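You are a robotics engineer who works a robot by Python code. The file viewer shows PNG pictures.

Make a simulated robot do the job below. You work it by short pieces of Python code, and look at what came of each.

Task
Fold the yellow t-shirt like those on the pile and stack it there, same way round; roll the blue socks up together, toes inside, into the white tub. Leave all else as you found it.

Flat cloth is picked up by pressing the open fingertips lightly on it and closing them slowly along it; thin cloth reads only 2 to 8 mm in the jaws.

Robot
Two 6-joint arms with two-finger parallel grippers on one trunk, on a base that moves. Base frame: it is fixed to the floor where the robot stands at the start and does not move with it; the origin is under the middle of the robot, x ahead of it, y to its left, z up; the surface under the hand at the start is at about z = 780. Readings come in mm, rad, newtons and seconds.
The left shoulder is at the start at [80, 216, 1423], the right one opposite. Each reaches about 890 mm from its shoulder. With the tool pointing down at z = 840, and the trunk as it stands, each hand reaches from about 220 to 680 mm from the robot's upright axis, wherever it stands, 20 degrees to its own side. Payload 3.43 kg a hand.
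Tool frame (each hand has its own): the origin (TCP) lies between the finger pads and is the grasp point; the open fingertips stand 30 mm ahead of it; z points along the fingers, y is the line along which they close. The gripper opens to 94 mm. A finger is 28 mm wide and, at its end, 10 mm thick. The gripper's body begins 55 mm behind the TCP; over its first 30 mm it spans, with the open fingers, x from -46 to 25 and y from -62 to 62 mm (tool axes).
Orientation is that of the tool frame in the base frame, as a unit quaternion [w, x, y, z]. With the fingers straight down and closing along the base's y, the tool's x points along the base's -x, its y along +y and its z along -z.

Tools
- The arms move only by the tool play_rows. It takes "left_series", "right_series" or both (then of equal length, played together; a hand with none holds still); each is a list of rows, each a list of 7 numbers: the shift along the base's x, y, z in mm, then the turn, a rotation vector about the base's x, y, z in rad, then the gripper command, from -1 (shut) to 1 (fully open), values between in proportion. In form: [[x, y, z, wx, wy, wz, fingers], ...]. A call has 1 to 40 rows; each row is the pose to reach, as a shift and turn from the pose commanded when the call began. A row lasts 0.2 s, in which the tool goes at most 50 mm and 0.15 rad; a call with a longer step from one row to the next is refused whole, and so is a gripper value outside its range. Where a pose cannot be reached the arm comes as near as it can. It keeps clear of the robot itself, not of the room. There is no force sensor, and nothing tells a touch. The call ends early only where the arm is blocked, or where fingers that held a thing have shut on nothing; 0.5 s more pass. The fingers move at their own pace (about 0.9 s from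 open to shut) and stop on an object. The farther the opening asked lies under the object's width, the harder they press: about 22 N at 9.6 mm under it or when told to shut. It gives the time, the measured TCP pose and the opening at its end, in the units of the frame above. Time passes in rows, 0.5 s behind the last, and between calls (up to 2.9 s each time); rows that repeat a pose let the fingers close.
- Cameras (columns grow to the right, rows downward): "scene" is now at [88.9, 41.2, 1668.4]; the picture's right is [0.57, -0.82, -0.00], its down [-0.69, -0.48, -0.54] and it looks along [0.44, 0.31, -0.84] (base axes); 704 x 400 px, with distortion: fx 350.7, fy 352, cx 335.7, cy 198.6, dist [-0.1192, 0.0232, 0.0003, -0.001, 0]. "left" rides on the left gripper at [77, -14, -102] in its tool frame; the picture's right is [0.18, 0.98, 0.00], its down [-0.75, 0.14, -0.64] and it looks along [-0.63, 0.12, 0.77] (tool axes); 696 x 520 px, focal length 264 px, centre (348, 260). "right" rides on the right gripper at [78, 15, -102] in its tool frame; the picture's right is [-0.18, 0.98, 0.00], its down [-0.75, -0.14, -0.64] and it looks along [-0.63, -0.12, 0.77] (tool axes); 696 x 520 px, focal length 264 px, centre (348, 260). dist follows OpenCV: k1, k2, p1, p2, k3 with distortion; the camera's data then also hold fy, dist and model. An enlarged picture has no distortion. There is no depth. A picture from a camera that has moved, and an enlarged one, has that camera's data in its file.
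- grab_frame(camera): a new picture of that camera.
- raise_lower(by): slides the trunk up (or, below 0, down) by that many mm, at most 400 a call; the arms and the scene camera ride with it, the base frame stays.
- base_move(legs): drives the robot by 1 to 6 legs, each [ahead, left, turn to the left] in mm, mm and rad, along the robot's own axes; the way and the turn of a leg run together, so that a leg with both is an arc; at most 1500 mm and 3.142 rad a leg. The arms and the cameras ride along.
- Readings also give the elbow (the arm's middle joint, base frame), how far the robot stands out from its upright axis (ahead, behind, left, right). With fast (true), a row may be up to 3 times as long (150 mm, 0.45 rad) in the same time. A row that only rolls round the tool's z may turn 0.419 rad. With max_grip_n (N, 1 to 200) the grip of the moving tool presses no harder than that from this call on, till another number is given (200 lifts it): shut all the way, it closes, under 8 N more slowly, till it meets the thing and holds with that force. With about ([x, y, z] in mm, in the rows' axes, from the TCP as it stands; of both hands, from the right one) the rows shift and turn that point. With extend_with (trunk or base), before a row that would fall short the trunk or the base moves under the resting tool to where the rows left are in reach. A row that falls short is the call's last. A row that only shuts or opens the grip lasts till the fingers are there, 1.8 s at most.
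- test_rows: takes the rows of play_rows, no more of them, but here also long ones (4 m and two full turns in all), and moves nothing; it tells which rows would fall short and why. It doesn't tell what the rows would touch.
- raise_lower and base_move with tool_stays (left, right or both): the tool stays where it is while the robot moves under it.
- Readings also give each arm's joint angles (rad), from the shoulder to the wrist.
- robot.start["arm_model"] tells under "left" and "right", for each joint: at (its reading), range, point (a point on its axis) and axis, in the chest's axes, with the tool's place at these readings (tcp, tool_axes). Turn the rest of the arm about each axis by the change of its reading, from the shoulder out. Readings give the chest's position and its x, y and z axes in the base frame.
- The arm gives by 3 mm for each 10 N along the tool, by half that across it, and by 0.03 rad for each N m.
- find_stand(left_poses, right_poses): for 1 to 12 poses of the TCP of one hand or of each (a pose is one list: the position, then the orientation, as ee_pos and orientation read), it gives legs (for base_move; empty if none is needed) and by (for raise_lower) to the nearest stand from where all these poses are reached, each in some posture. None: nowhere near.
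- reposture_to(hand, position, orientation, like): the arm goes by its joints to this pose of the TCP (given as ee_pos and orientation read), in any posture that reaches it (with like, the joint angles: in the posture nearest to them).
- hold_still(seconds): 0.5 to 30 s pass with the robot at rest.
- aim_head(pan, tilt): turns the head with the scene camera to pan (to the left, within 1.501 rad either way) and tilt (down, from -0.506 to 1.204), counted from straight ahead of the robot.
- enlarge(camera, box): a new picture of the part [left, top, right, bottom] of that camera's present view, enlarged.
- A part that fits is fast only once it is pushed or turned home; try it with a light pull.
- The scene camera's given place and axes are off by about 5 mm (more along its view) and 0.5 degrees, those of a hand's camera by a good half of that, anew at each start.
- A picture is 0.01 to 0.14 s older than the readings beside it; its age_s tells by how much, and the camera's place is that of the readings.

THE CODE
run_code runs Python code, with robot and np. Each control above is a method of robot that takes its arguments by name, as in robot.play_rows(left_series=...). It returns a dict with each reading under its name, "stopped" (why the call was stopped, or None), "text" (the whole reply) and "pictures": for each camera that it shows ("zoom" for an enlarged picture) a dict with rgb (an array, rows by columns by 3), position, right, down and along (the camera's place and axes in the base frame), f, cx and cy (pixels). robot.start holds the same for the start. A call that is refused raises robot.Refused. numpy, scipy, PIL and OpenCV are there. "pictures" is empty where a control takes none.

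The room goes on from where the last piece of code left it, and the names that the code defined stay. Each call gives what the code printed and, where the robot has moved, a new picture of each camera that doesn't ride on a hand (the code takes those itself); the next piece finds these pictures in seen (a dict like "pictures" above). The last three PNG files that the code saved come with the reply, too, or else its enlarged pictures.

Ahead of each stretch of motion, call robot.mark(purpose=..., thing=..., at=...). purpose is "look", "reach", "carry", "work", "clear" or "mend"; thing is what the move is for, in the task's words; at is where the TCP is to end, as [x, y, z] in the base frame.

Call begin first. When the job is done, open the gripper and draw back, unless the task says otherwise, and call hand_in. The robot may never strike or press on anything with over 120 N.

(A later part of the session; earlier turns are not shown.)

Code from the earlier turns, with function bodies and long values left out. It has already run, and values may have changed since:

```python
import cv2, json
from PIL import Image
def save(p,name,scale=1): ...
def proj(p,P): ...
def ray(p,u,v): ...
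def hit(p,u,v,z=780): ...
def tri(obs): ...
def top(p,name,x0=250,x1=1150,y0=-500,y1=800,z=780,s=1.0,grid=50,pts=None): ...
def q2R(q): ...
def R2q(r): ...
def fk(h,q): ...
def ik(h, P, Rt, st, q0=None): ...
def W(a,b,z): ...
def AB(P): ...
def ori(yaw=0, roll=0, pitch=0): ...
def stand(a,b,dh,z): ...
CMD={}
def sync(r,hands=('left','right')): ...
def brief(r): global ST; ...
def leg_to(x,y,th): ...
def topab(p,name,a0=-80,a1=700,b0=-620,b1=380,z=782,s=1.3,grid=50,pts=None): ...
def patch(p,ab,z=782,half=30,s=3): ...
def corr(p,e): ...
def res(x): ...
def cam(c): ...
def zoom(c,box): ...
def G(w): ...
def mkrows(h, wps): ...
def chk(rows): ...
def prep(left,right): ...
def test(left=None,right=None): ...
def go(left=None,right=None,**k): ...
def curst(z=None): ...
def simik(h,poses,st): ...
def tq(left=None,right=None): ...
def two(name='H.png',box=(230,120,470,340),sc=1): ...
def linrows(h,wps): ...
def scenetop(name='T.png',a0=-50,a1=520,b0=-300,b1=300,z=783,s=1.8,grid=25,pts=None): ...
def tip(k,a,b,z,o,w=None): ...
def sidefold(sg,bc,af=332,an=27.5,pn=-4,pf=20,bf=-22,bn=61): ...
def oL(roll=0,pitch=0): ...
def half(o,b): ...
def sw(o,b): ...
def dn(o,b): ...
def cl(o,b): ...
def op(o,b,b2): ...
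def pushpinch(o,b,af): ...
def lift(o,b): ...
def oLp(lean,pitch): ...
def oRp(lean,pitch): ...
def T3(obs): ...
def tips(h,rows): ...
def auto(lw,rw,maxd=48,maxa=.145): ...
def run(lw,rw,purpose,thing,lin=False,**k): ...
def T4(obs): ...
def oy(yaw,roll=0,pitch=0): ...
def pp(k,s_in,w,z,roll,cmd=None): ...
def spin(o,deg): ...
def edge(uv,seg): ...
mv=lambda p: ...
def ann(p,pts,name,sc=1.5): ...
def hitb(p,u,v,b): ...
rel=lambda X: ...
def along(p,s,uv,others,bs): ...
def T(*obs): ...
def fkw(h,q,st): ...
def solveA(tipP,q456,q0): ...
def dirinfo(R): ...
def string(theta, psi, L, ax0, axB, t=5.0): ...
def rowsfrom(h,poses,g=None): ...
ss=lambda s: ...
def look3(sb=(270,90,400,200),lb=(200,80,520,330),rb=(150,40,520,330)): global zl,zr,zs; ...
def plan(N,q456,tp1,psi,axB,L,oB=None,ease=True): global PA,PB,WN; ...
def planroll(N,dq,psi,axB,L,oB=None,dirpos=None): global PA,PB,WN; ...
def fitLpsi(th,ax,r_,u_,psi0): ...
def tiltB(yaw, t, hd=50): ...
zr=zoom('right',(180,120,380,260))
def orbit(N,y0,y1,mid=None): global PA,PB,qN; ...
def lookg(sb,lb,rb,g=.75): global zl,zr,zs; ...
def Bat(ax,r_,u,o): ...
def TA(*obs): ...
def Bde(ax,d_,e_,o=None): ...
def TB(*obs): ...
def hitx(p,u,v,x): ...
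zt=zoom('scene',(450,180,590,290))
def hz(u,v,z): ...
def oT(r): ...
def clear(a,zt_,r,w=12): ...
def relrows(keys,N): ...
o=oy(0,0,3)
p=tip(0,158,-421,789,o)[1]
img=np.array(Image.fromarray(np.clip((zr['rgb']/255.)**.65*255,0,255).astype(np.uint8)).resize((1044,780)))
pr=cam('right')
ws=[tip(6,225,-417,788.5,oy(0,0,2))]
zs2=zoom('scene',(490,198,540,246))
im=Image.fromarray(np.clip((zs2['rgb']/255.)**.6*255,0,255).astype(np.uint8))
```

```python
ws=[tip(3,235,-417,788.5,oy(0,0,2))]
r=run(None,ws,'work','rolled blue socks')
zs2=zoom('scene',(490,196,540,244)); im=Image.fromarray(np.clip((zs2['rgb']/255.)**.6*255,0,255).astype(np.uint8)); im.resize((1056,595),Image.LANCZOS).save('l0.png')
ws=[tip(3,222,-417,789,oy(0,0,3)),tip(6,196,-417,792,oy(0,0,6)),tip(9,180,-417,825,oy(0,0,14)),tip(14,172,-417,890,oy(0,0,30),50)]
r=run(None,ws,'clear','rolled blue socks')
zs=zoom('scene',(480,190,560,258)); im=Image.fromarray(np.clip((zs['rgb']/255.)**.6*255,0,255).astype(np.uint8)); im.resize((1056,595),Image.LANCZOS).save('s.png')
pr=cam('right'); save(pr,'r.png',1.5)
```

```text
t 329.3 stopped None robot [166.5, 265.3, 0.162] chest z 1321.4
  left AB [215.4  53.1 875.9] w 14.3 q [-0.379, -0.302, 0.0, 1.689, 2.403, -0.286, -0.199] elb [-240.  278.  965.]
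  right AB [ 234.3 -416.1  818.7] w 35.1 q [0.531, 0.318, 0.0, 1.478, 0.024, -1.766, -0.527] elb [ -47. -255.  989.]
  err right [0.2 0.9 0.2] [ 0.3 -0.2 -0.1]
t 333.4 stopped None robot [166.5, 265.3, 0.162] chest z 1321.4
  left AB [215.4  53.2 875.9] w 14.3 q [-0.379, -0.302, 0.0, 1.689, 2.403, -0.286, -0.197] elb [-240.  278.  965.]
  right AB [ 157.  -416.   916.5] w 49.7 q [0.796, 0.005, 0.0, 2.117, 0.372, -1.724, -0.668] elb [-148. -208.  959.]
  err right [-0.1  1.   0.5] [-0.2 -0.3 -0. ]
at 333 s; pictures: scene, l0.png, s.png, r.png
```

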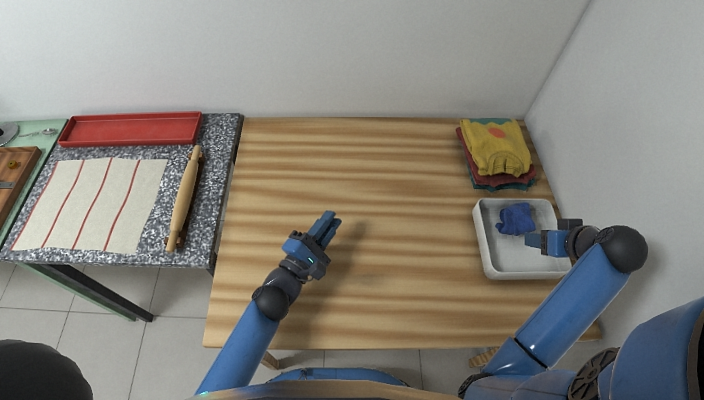

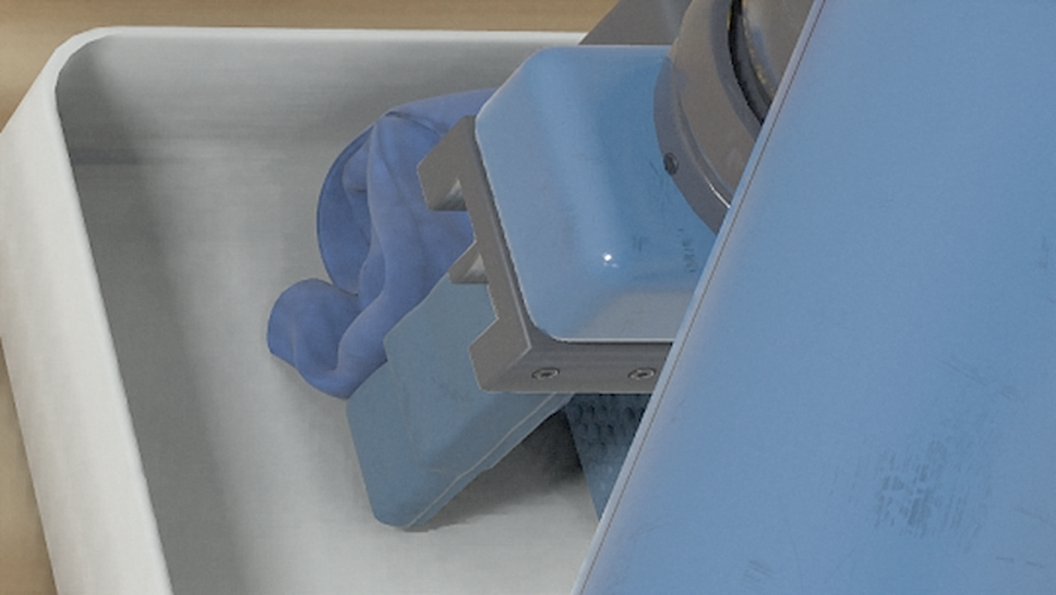

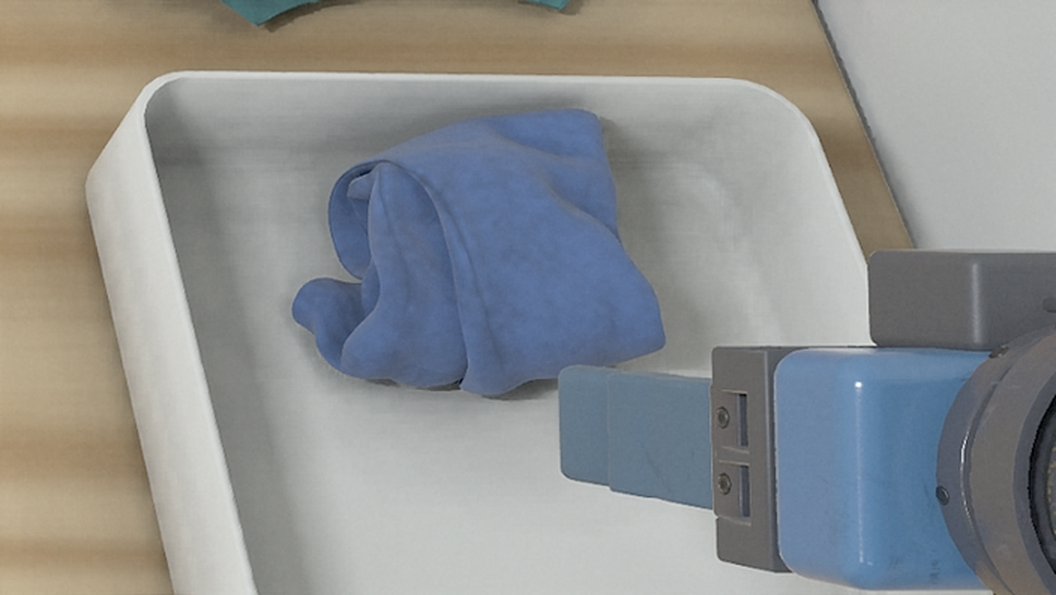

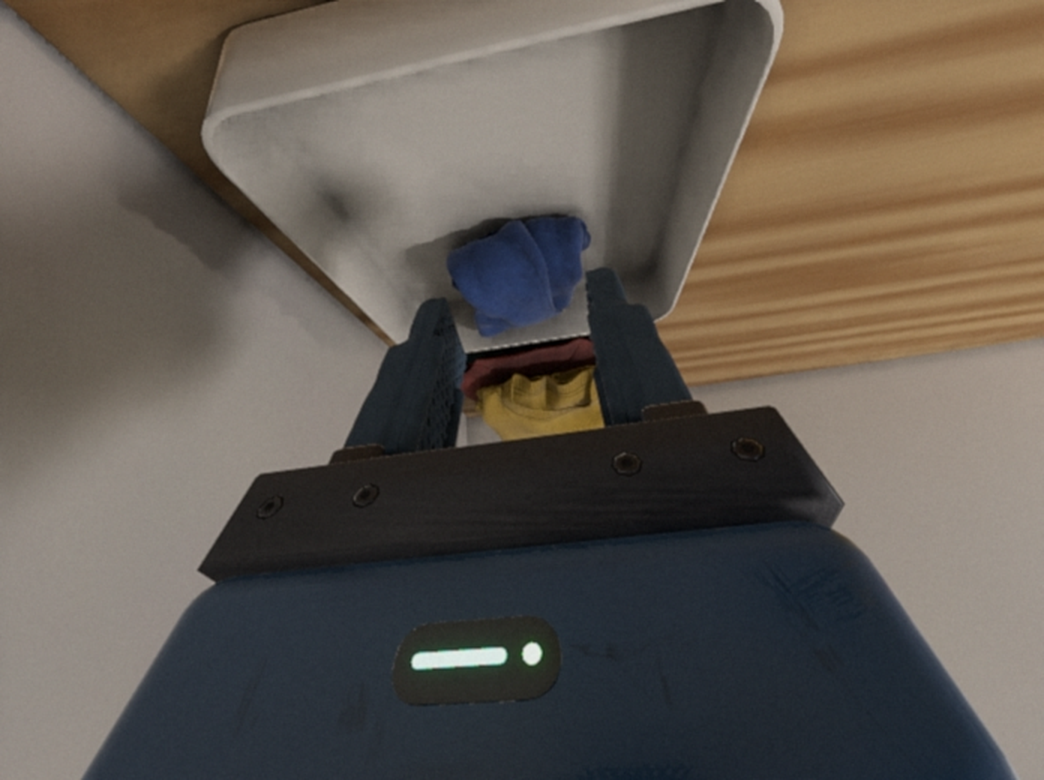

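```python
zr=zoom('right',(270,120,430,240)); im=Image.fromarray(np.clip((zr['rgb']/255.)**.6*255,0,255).astype(np.uint8)); im.resize((1044,780),Image.LANCZOS).save('r.png')
print('heel top',T((zs,592,113),(pr,484,335)))
print('s1 right corner',T((zs,662,345),(pr,449,262)))
print('s1 edge bend',T((zs,470,390),(pr,520,222)))
print('s2 bend',T((zs,345,372),(pr,578,219)))
print('cuff corner',T((zs,294,308),(pr,591,241)))
print('junction',T((zs,380,163),(pr,560,310)))
zs3=zoom('scene',(490,198,545,242)); im=Image.fromarray(np.clip((zs3['rgb']/255.)**.6*255,0,255).astype(np.uint8)); im.resize((1056,595),Image.LANCZOS).save('s.png')
zt2=zoom('scene',(450,180,590,290)); print('tub shift px',cv2.phaseCorrelate(np.float32(zt['rgb'][50:350,140:270].mean(2)),np.float32(zt2['rgb'][50:350,140:270].mean(2))))
```

```text
heel top (array([ 300.7, -460.6,  824. ]), [[-4.0, 1.9], [-1.0, 1.2]])
s1 right corner (array([ 228.3, -463.1,  812.8]), [[-6.0, 3.5], [-1.8, 2.6]])
s1 edge bend (array([ 223.7, -416.2,  795.9]), [[-0.6, 0.7], [-0.2, 0.5]])
s2 bend (array([ 230.4, -382.1,  795.2]), [[0.3, -0.3], [0.1, -0.1]])
cuff corner (array([ 253. , -373.9,  793.6]), [[1.2, -1.3], [0.4, -0.7]])
junction (array([ 288.8, -399.3,  818.3]), [[2.4, -1.8], [0.7, -1.0]])
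tub shift px ((0.7990039568078657, 2.1047534859141876), 0.7834437527126736)
at 333 s; pictures: r.png, s.png
```

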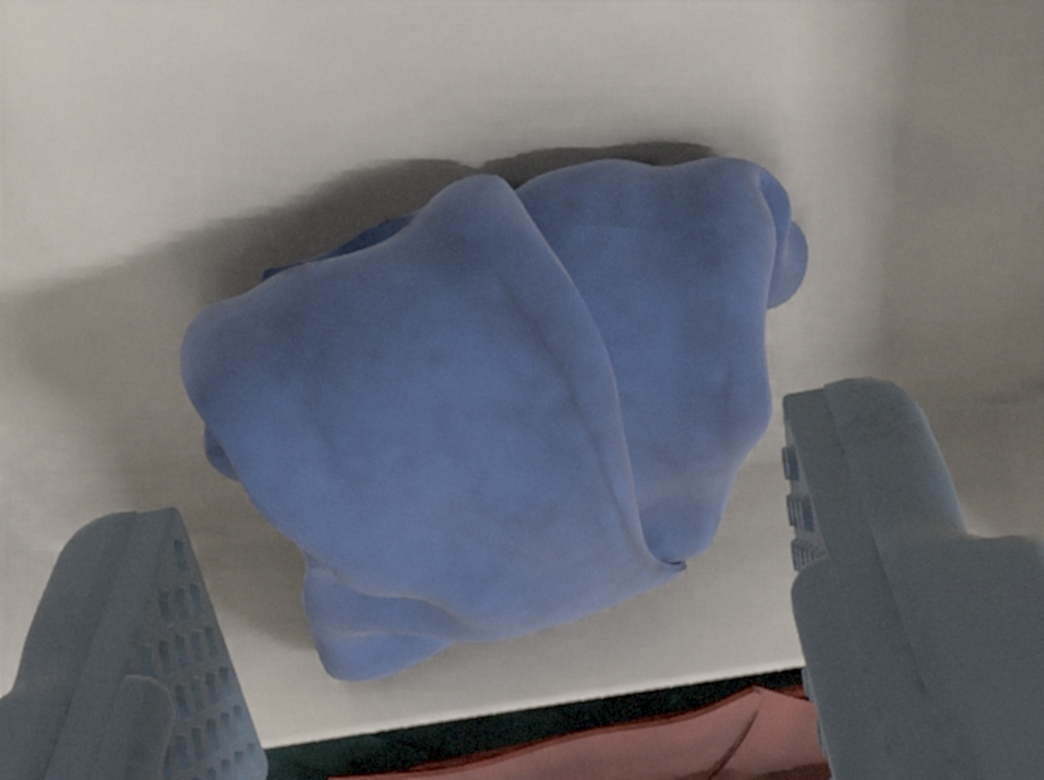

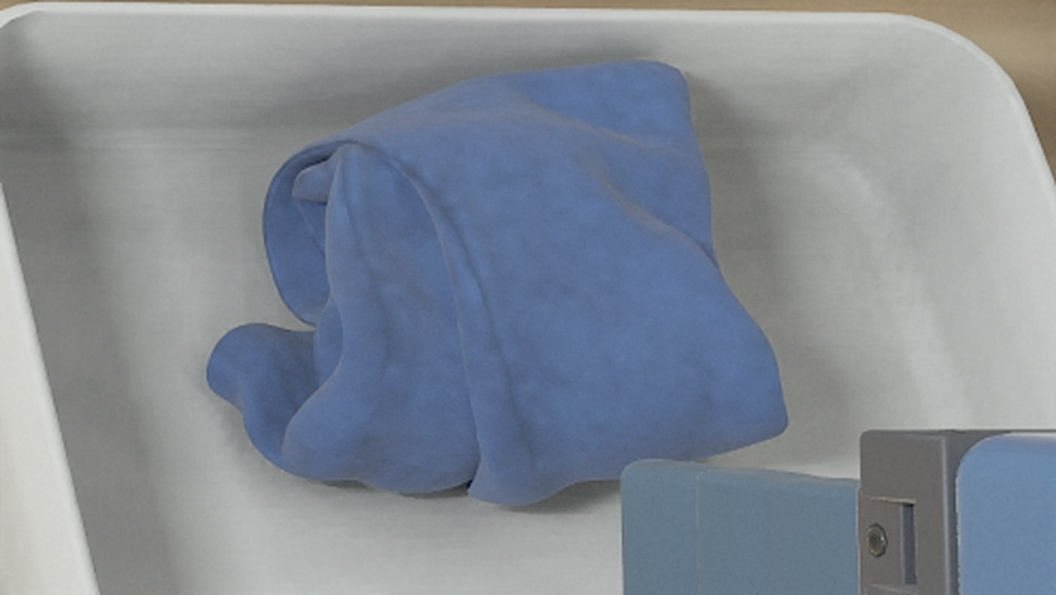

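```python
oL=spin(CMD['left'][1],-25)
lw=[tip(8,225,90,960,oL,94)]
rw=[tip(8,175,-330,965,oy(0,0,42),94)]
simik('right',[(rw[0][1],rw[0][2])],curst()); simik('left',[(lw[0][1],lw[0][2])],curst())
r=run(lw,rw,'clear','hands')
ps=cam('scene'); save(ps,'s.png',2)
zf=zoom('scene',(440,105,590,290)); save(zf,'z.png',1.5)
Image.fromarray(robot.start['pictures']['scene']['rgb'].astype(np.uint8)).resize((1408,800),Image.LANCZOS).save('start.png')
```

```text
right [ 155. -330.  987.] e 0.0 [ 0.66 -0.15  2.44  0.43 -1.67 -0.48] elb [-190. -168.  958.] wr [  18. -330. 1140.]
   left [200. 106. 959.] e 0.0 [-0.16 -0.42  2.04  1.55 -0.42  1.12] elb [-286.  270.  976.] wr [ 29. 219. 953.]
t 335.5 stopped None robot [166.5, 265.3, 0.162] chest z 1321.4
  left AB [198.5 107.7 959.9] w 93.7 q [-0.159, -0.429, 0.0, 2.047, 1.529, -0.41, 1.14] elb [-288.  270.  977.]
  right AB [ 154.5 -329.8  987.9] w 93.7 q [0.661, -0.154, 0.0, 2.447, 0.431, -1.669, -0.48] elb [-189. -168.  958.]
  err left [-1.6  1.   0.8] [0.1 0.1 0.5]
  err right [-0.5  0.1  0.6] [ 0.3 -0.1 -0. ]
at 335 s; pictures: scene, s.png, z.png, start.png
```

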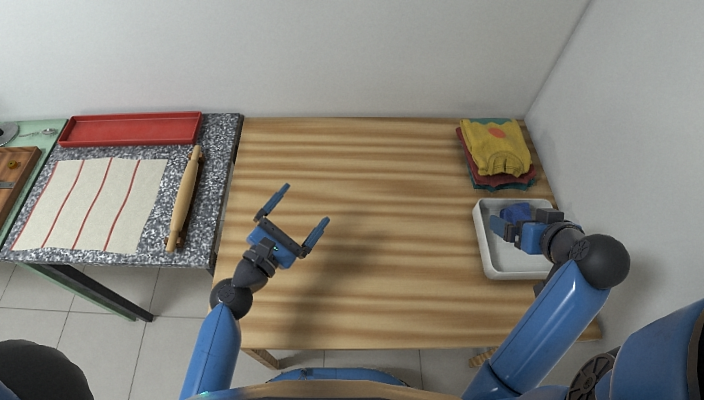

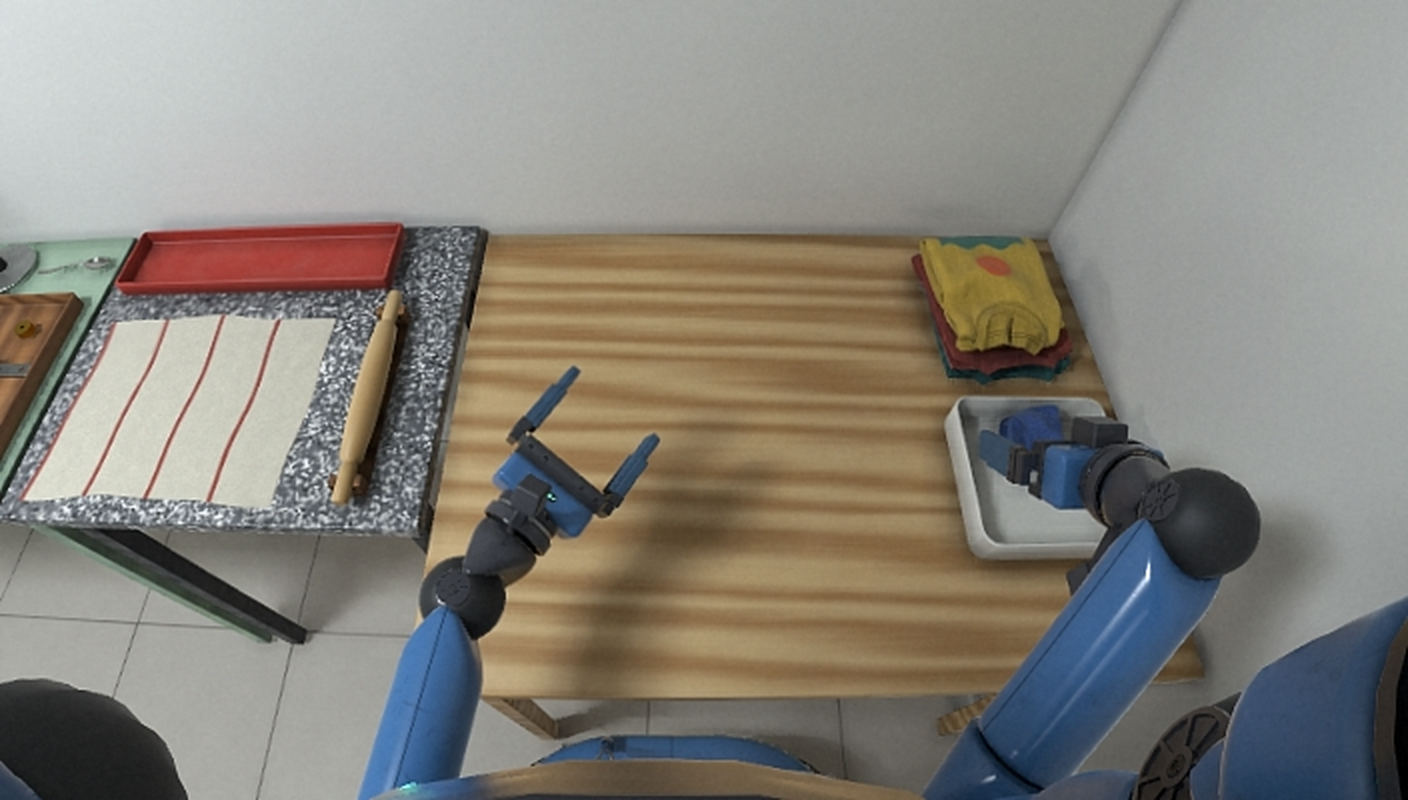

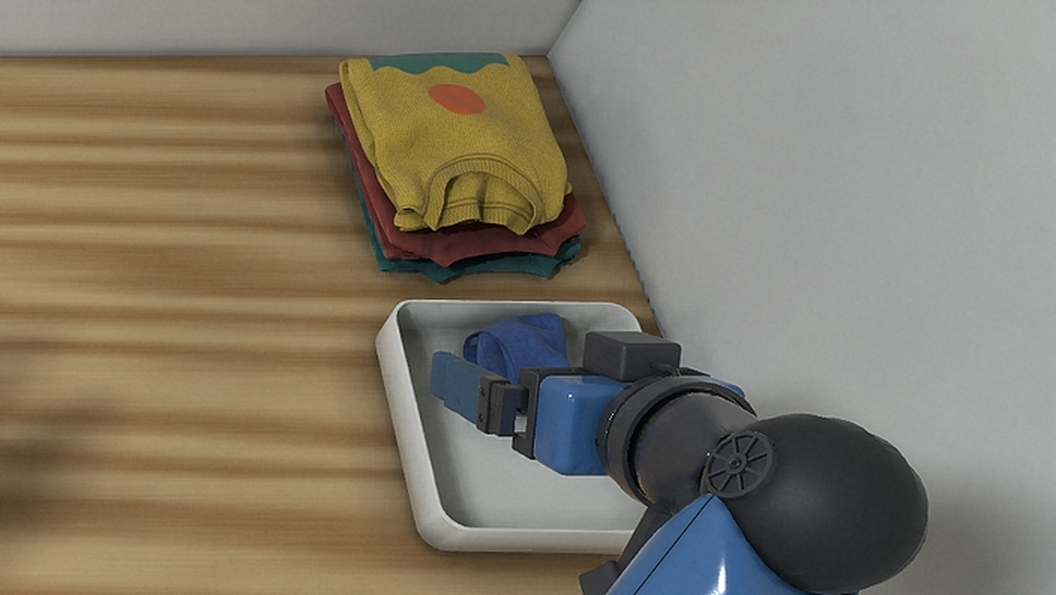

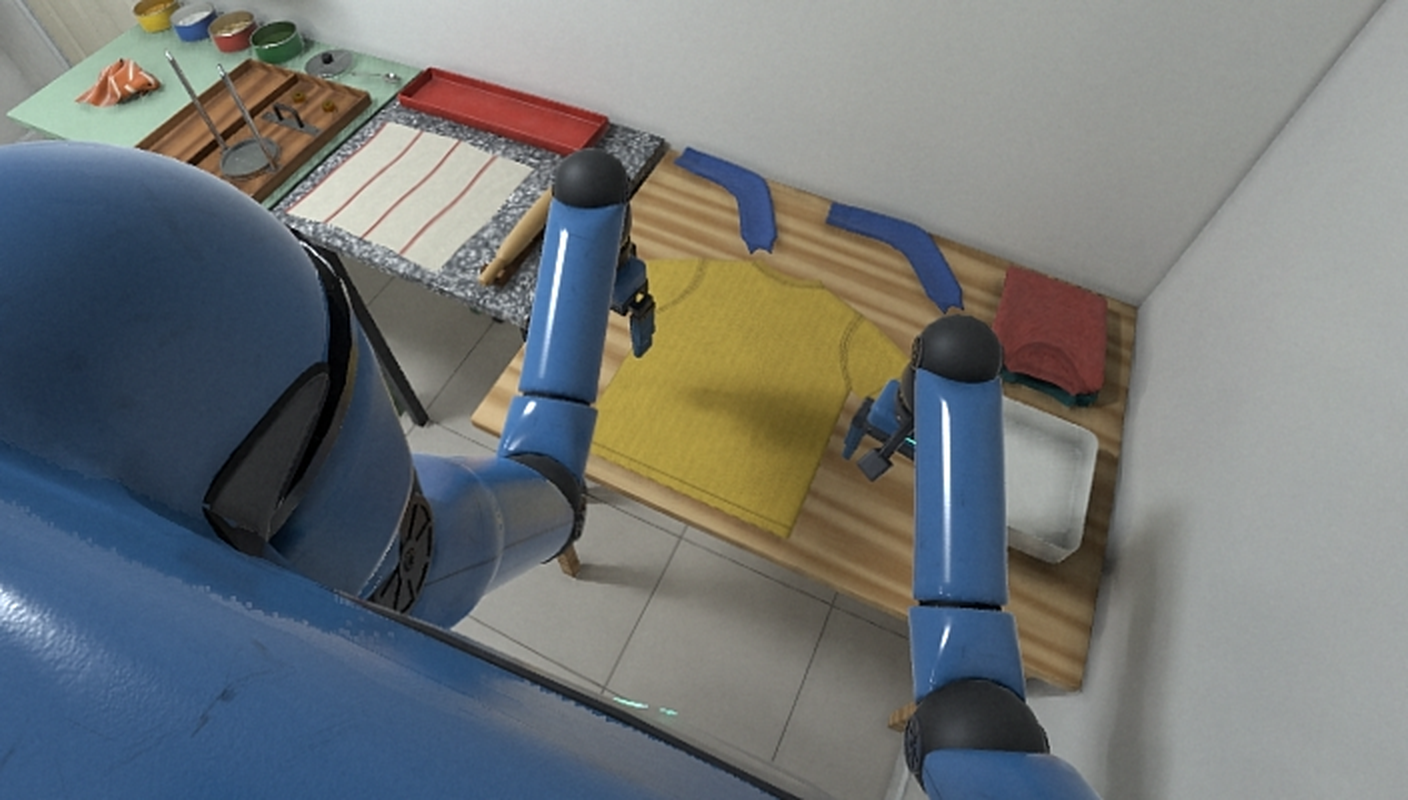

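```python
pr=cam('right'); c_=proj(pr,W(262,-420,805)); print(c_)
zr=zoom('right',(c_[0]-70,c_[1]-55,c_[0]+70,c_[1]+55)); im=Image.fromarray(np.clip((zr['rgb']/255.)**.6*255,0,255).astype(np.uint8)); im.resize((1044,780),Image.LANCZOS).save('r.png')
```

```text
[252.0191 105.2926]
at 335 s; pictures: r.png
```

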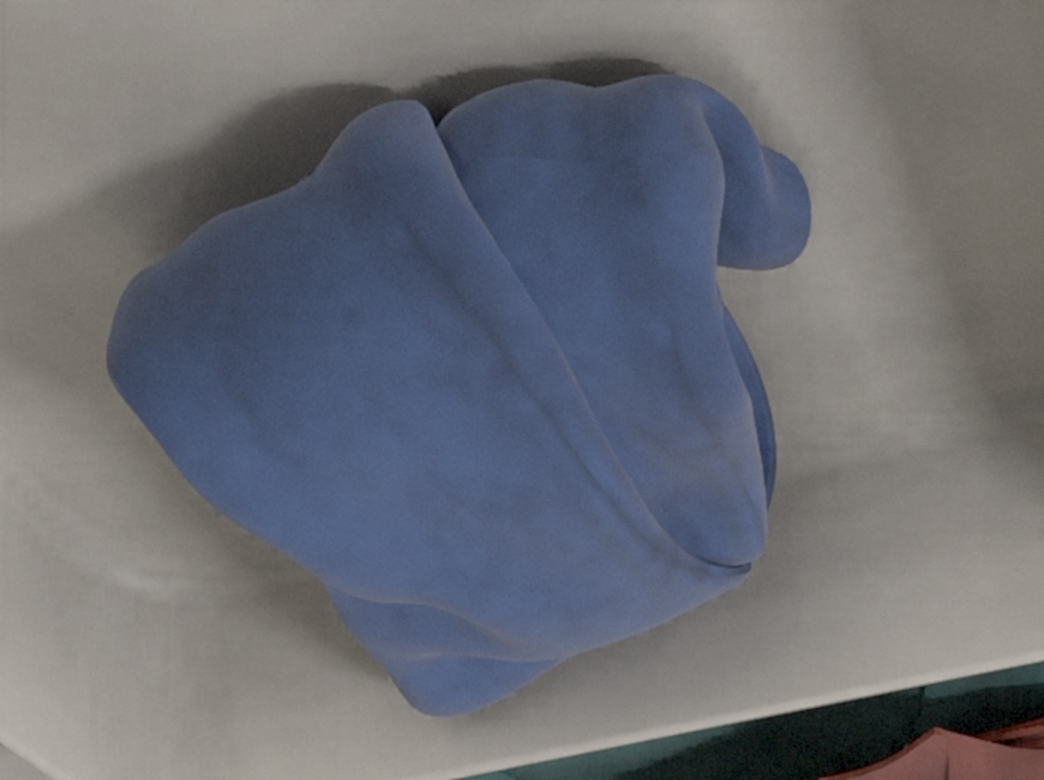

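Request:
hand_in()

```text
Handed in.
```

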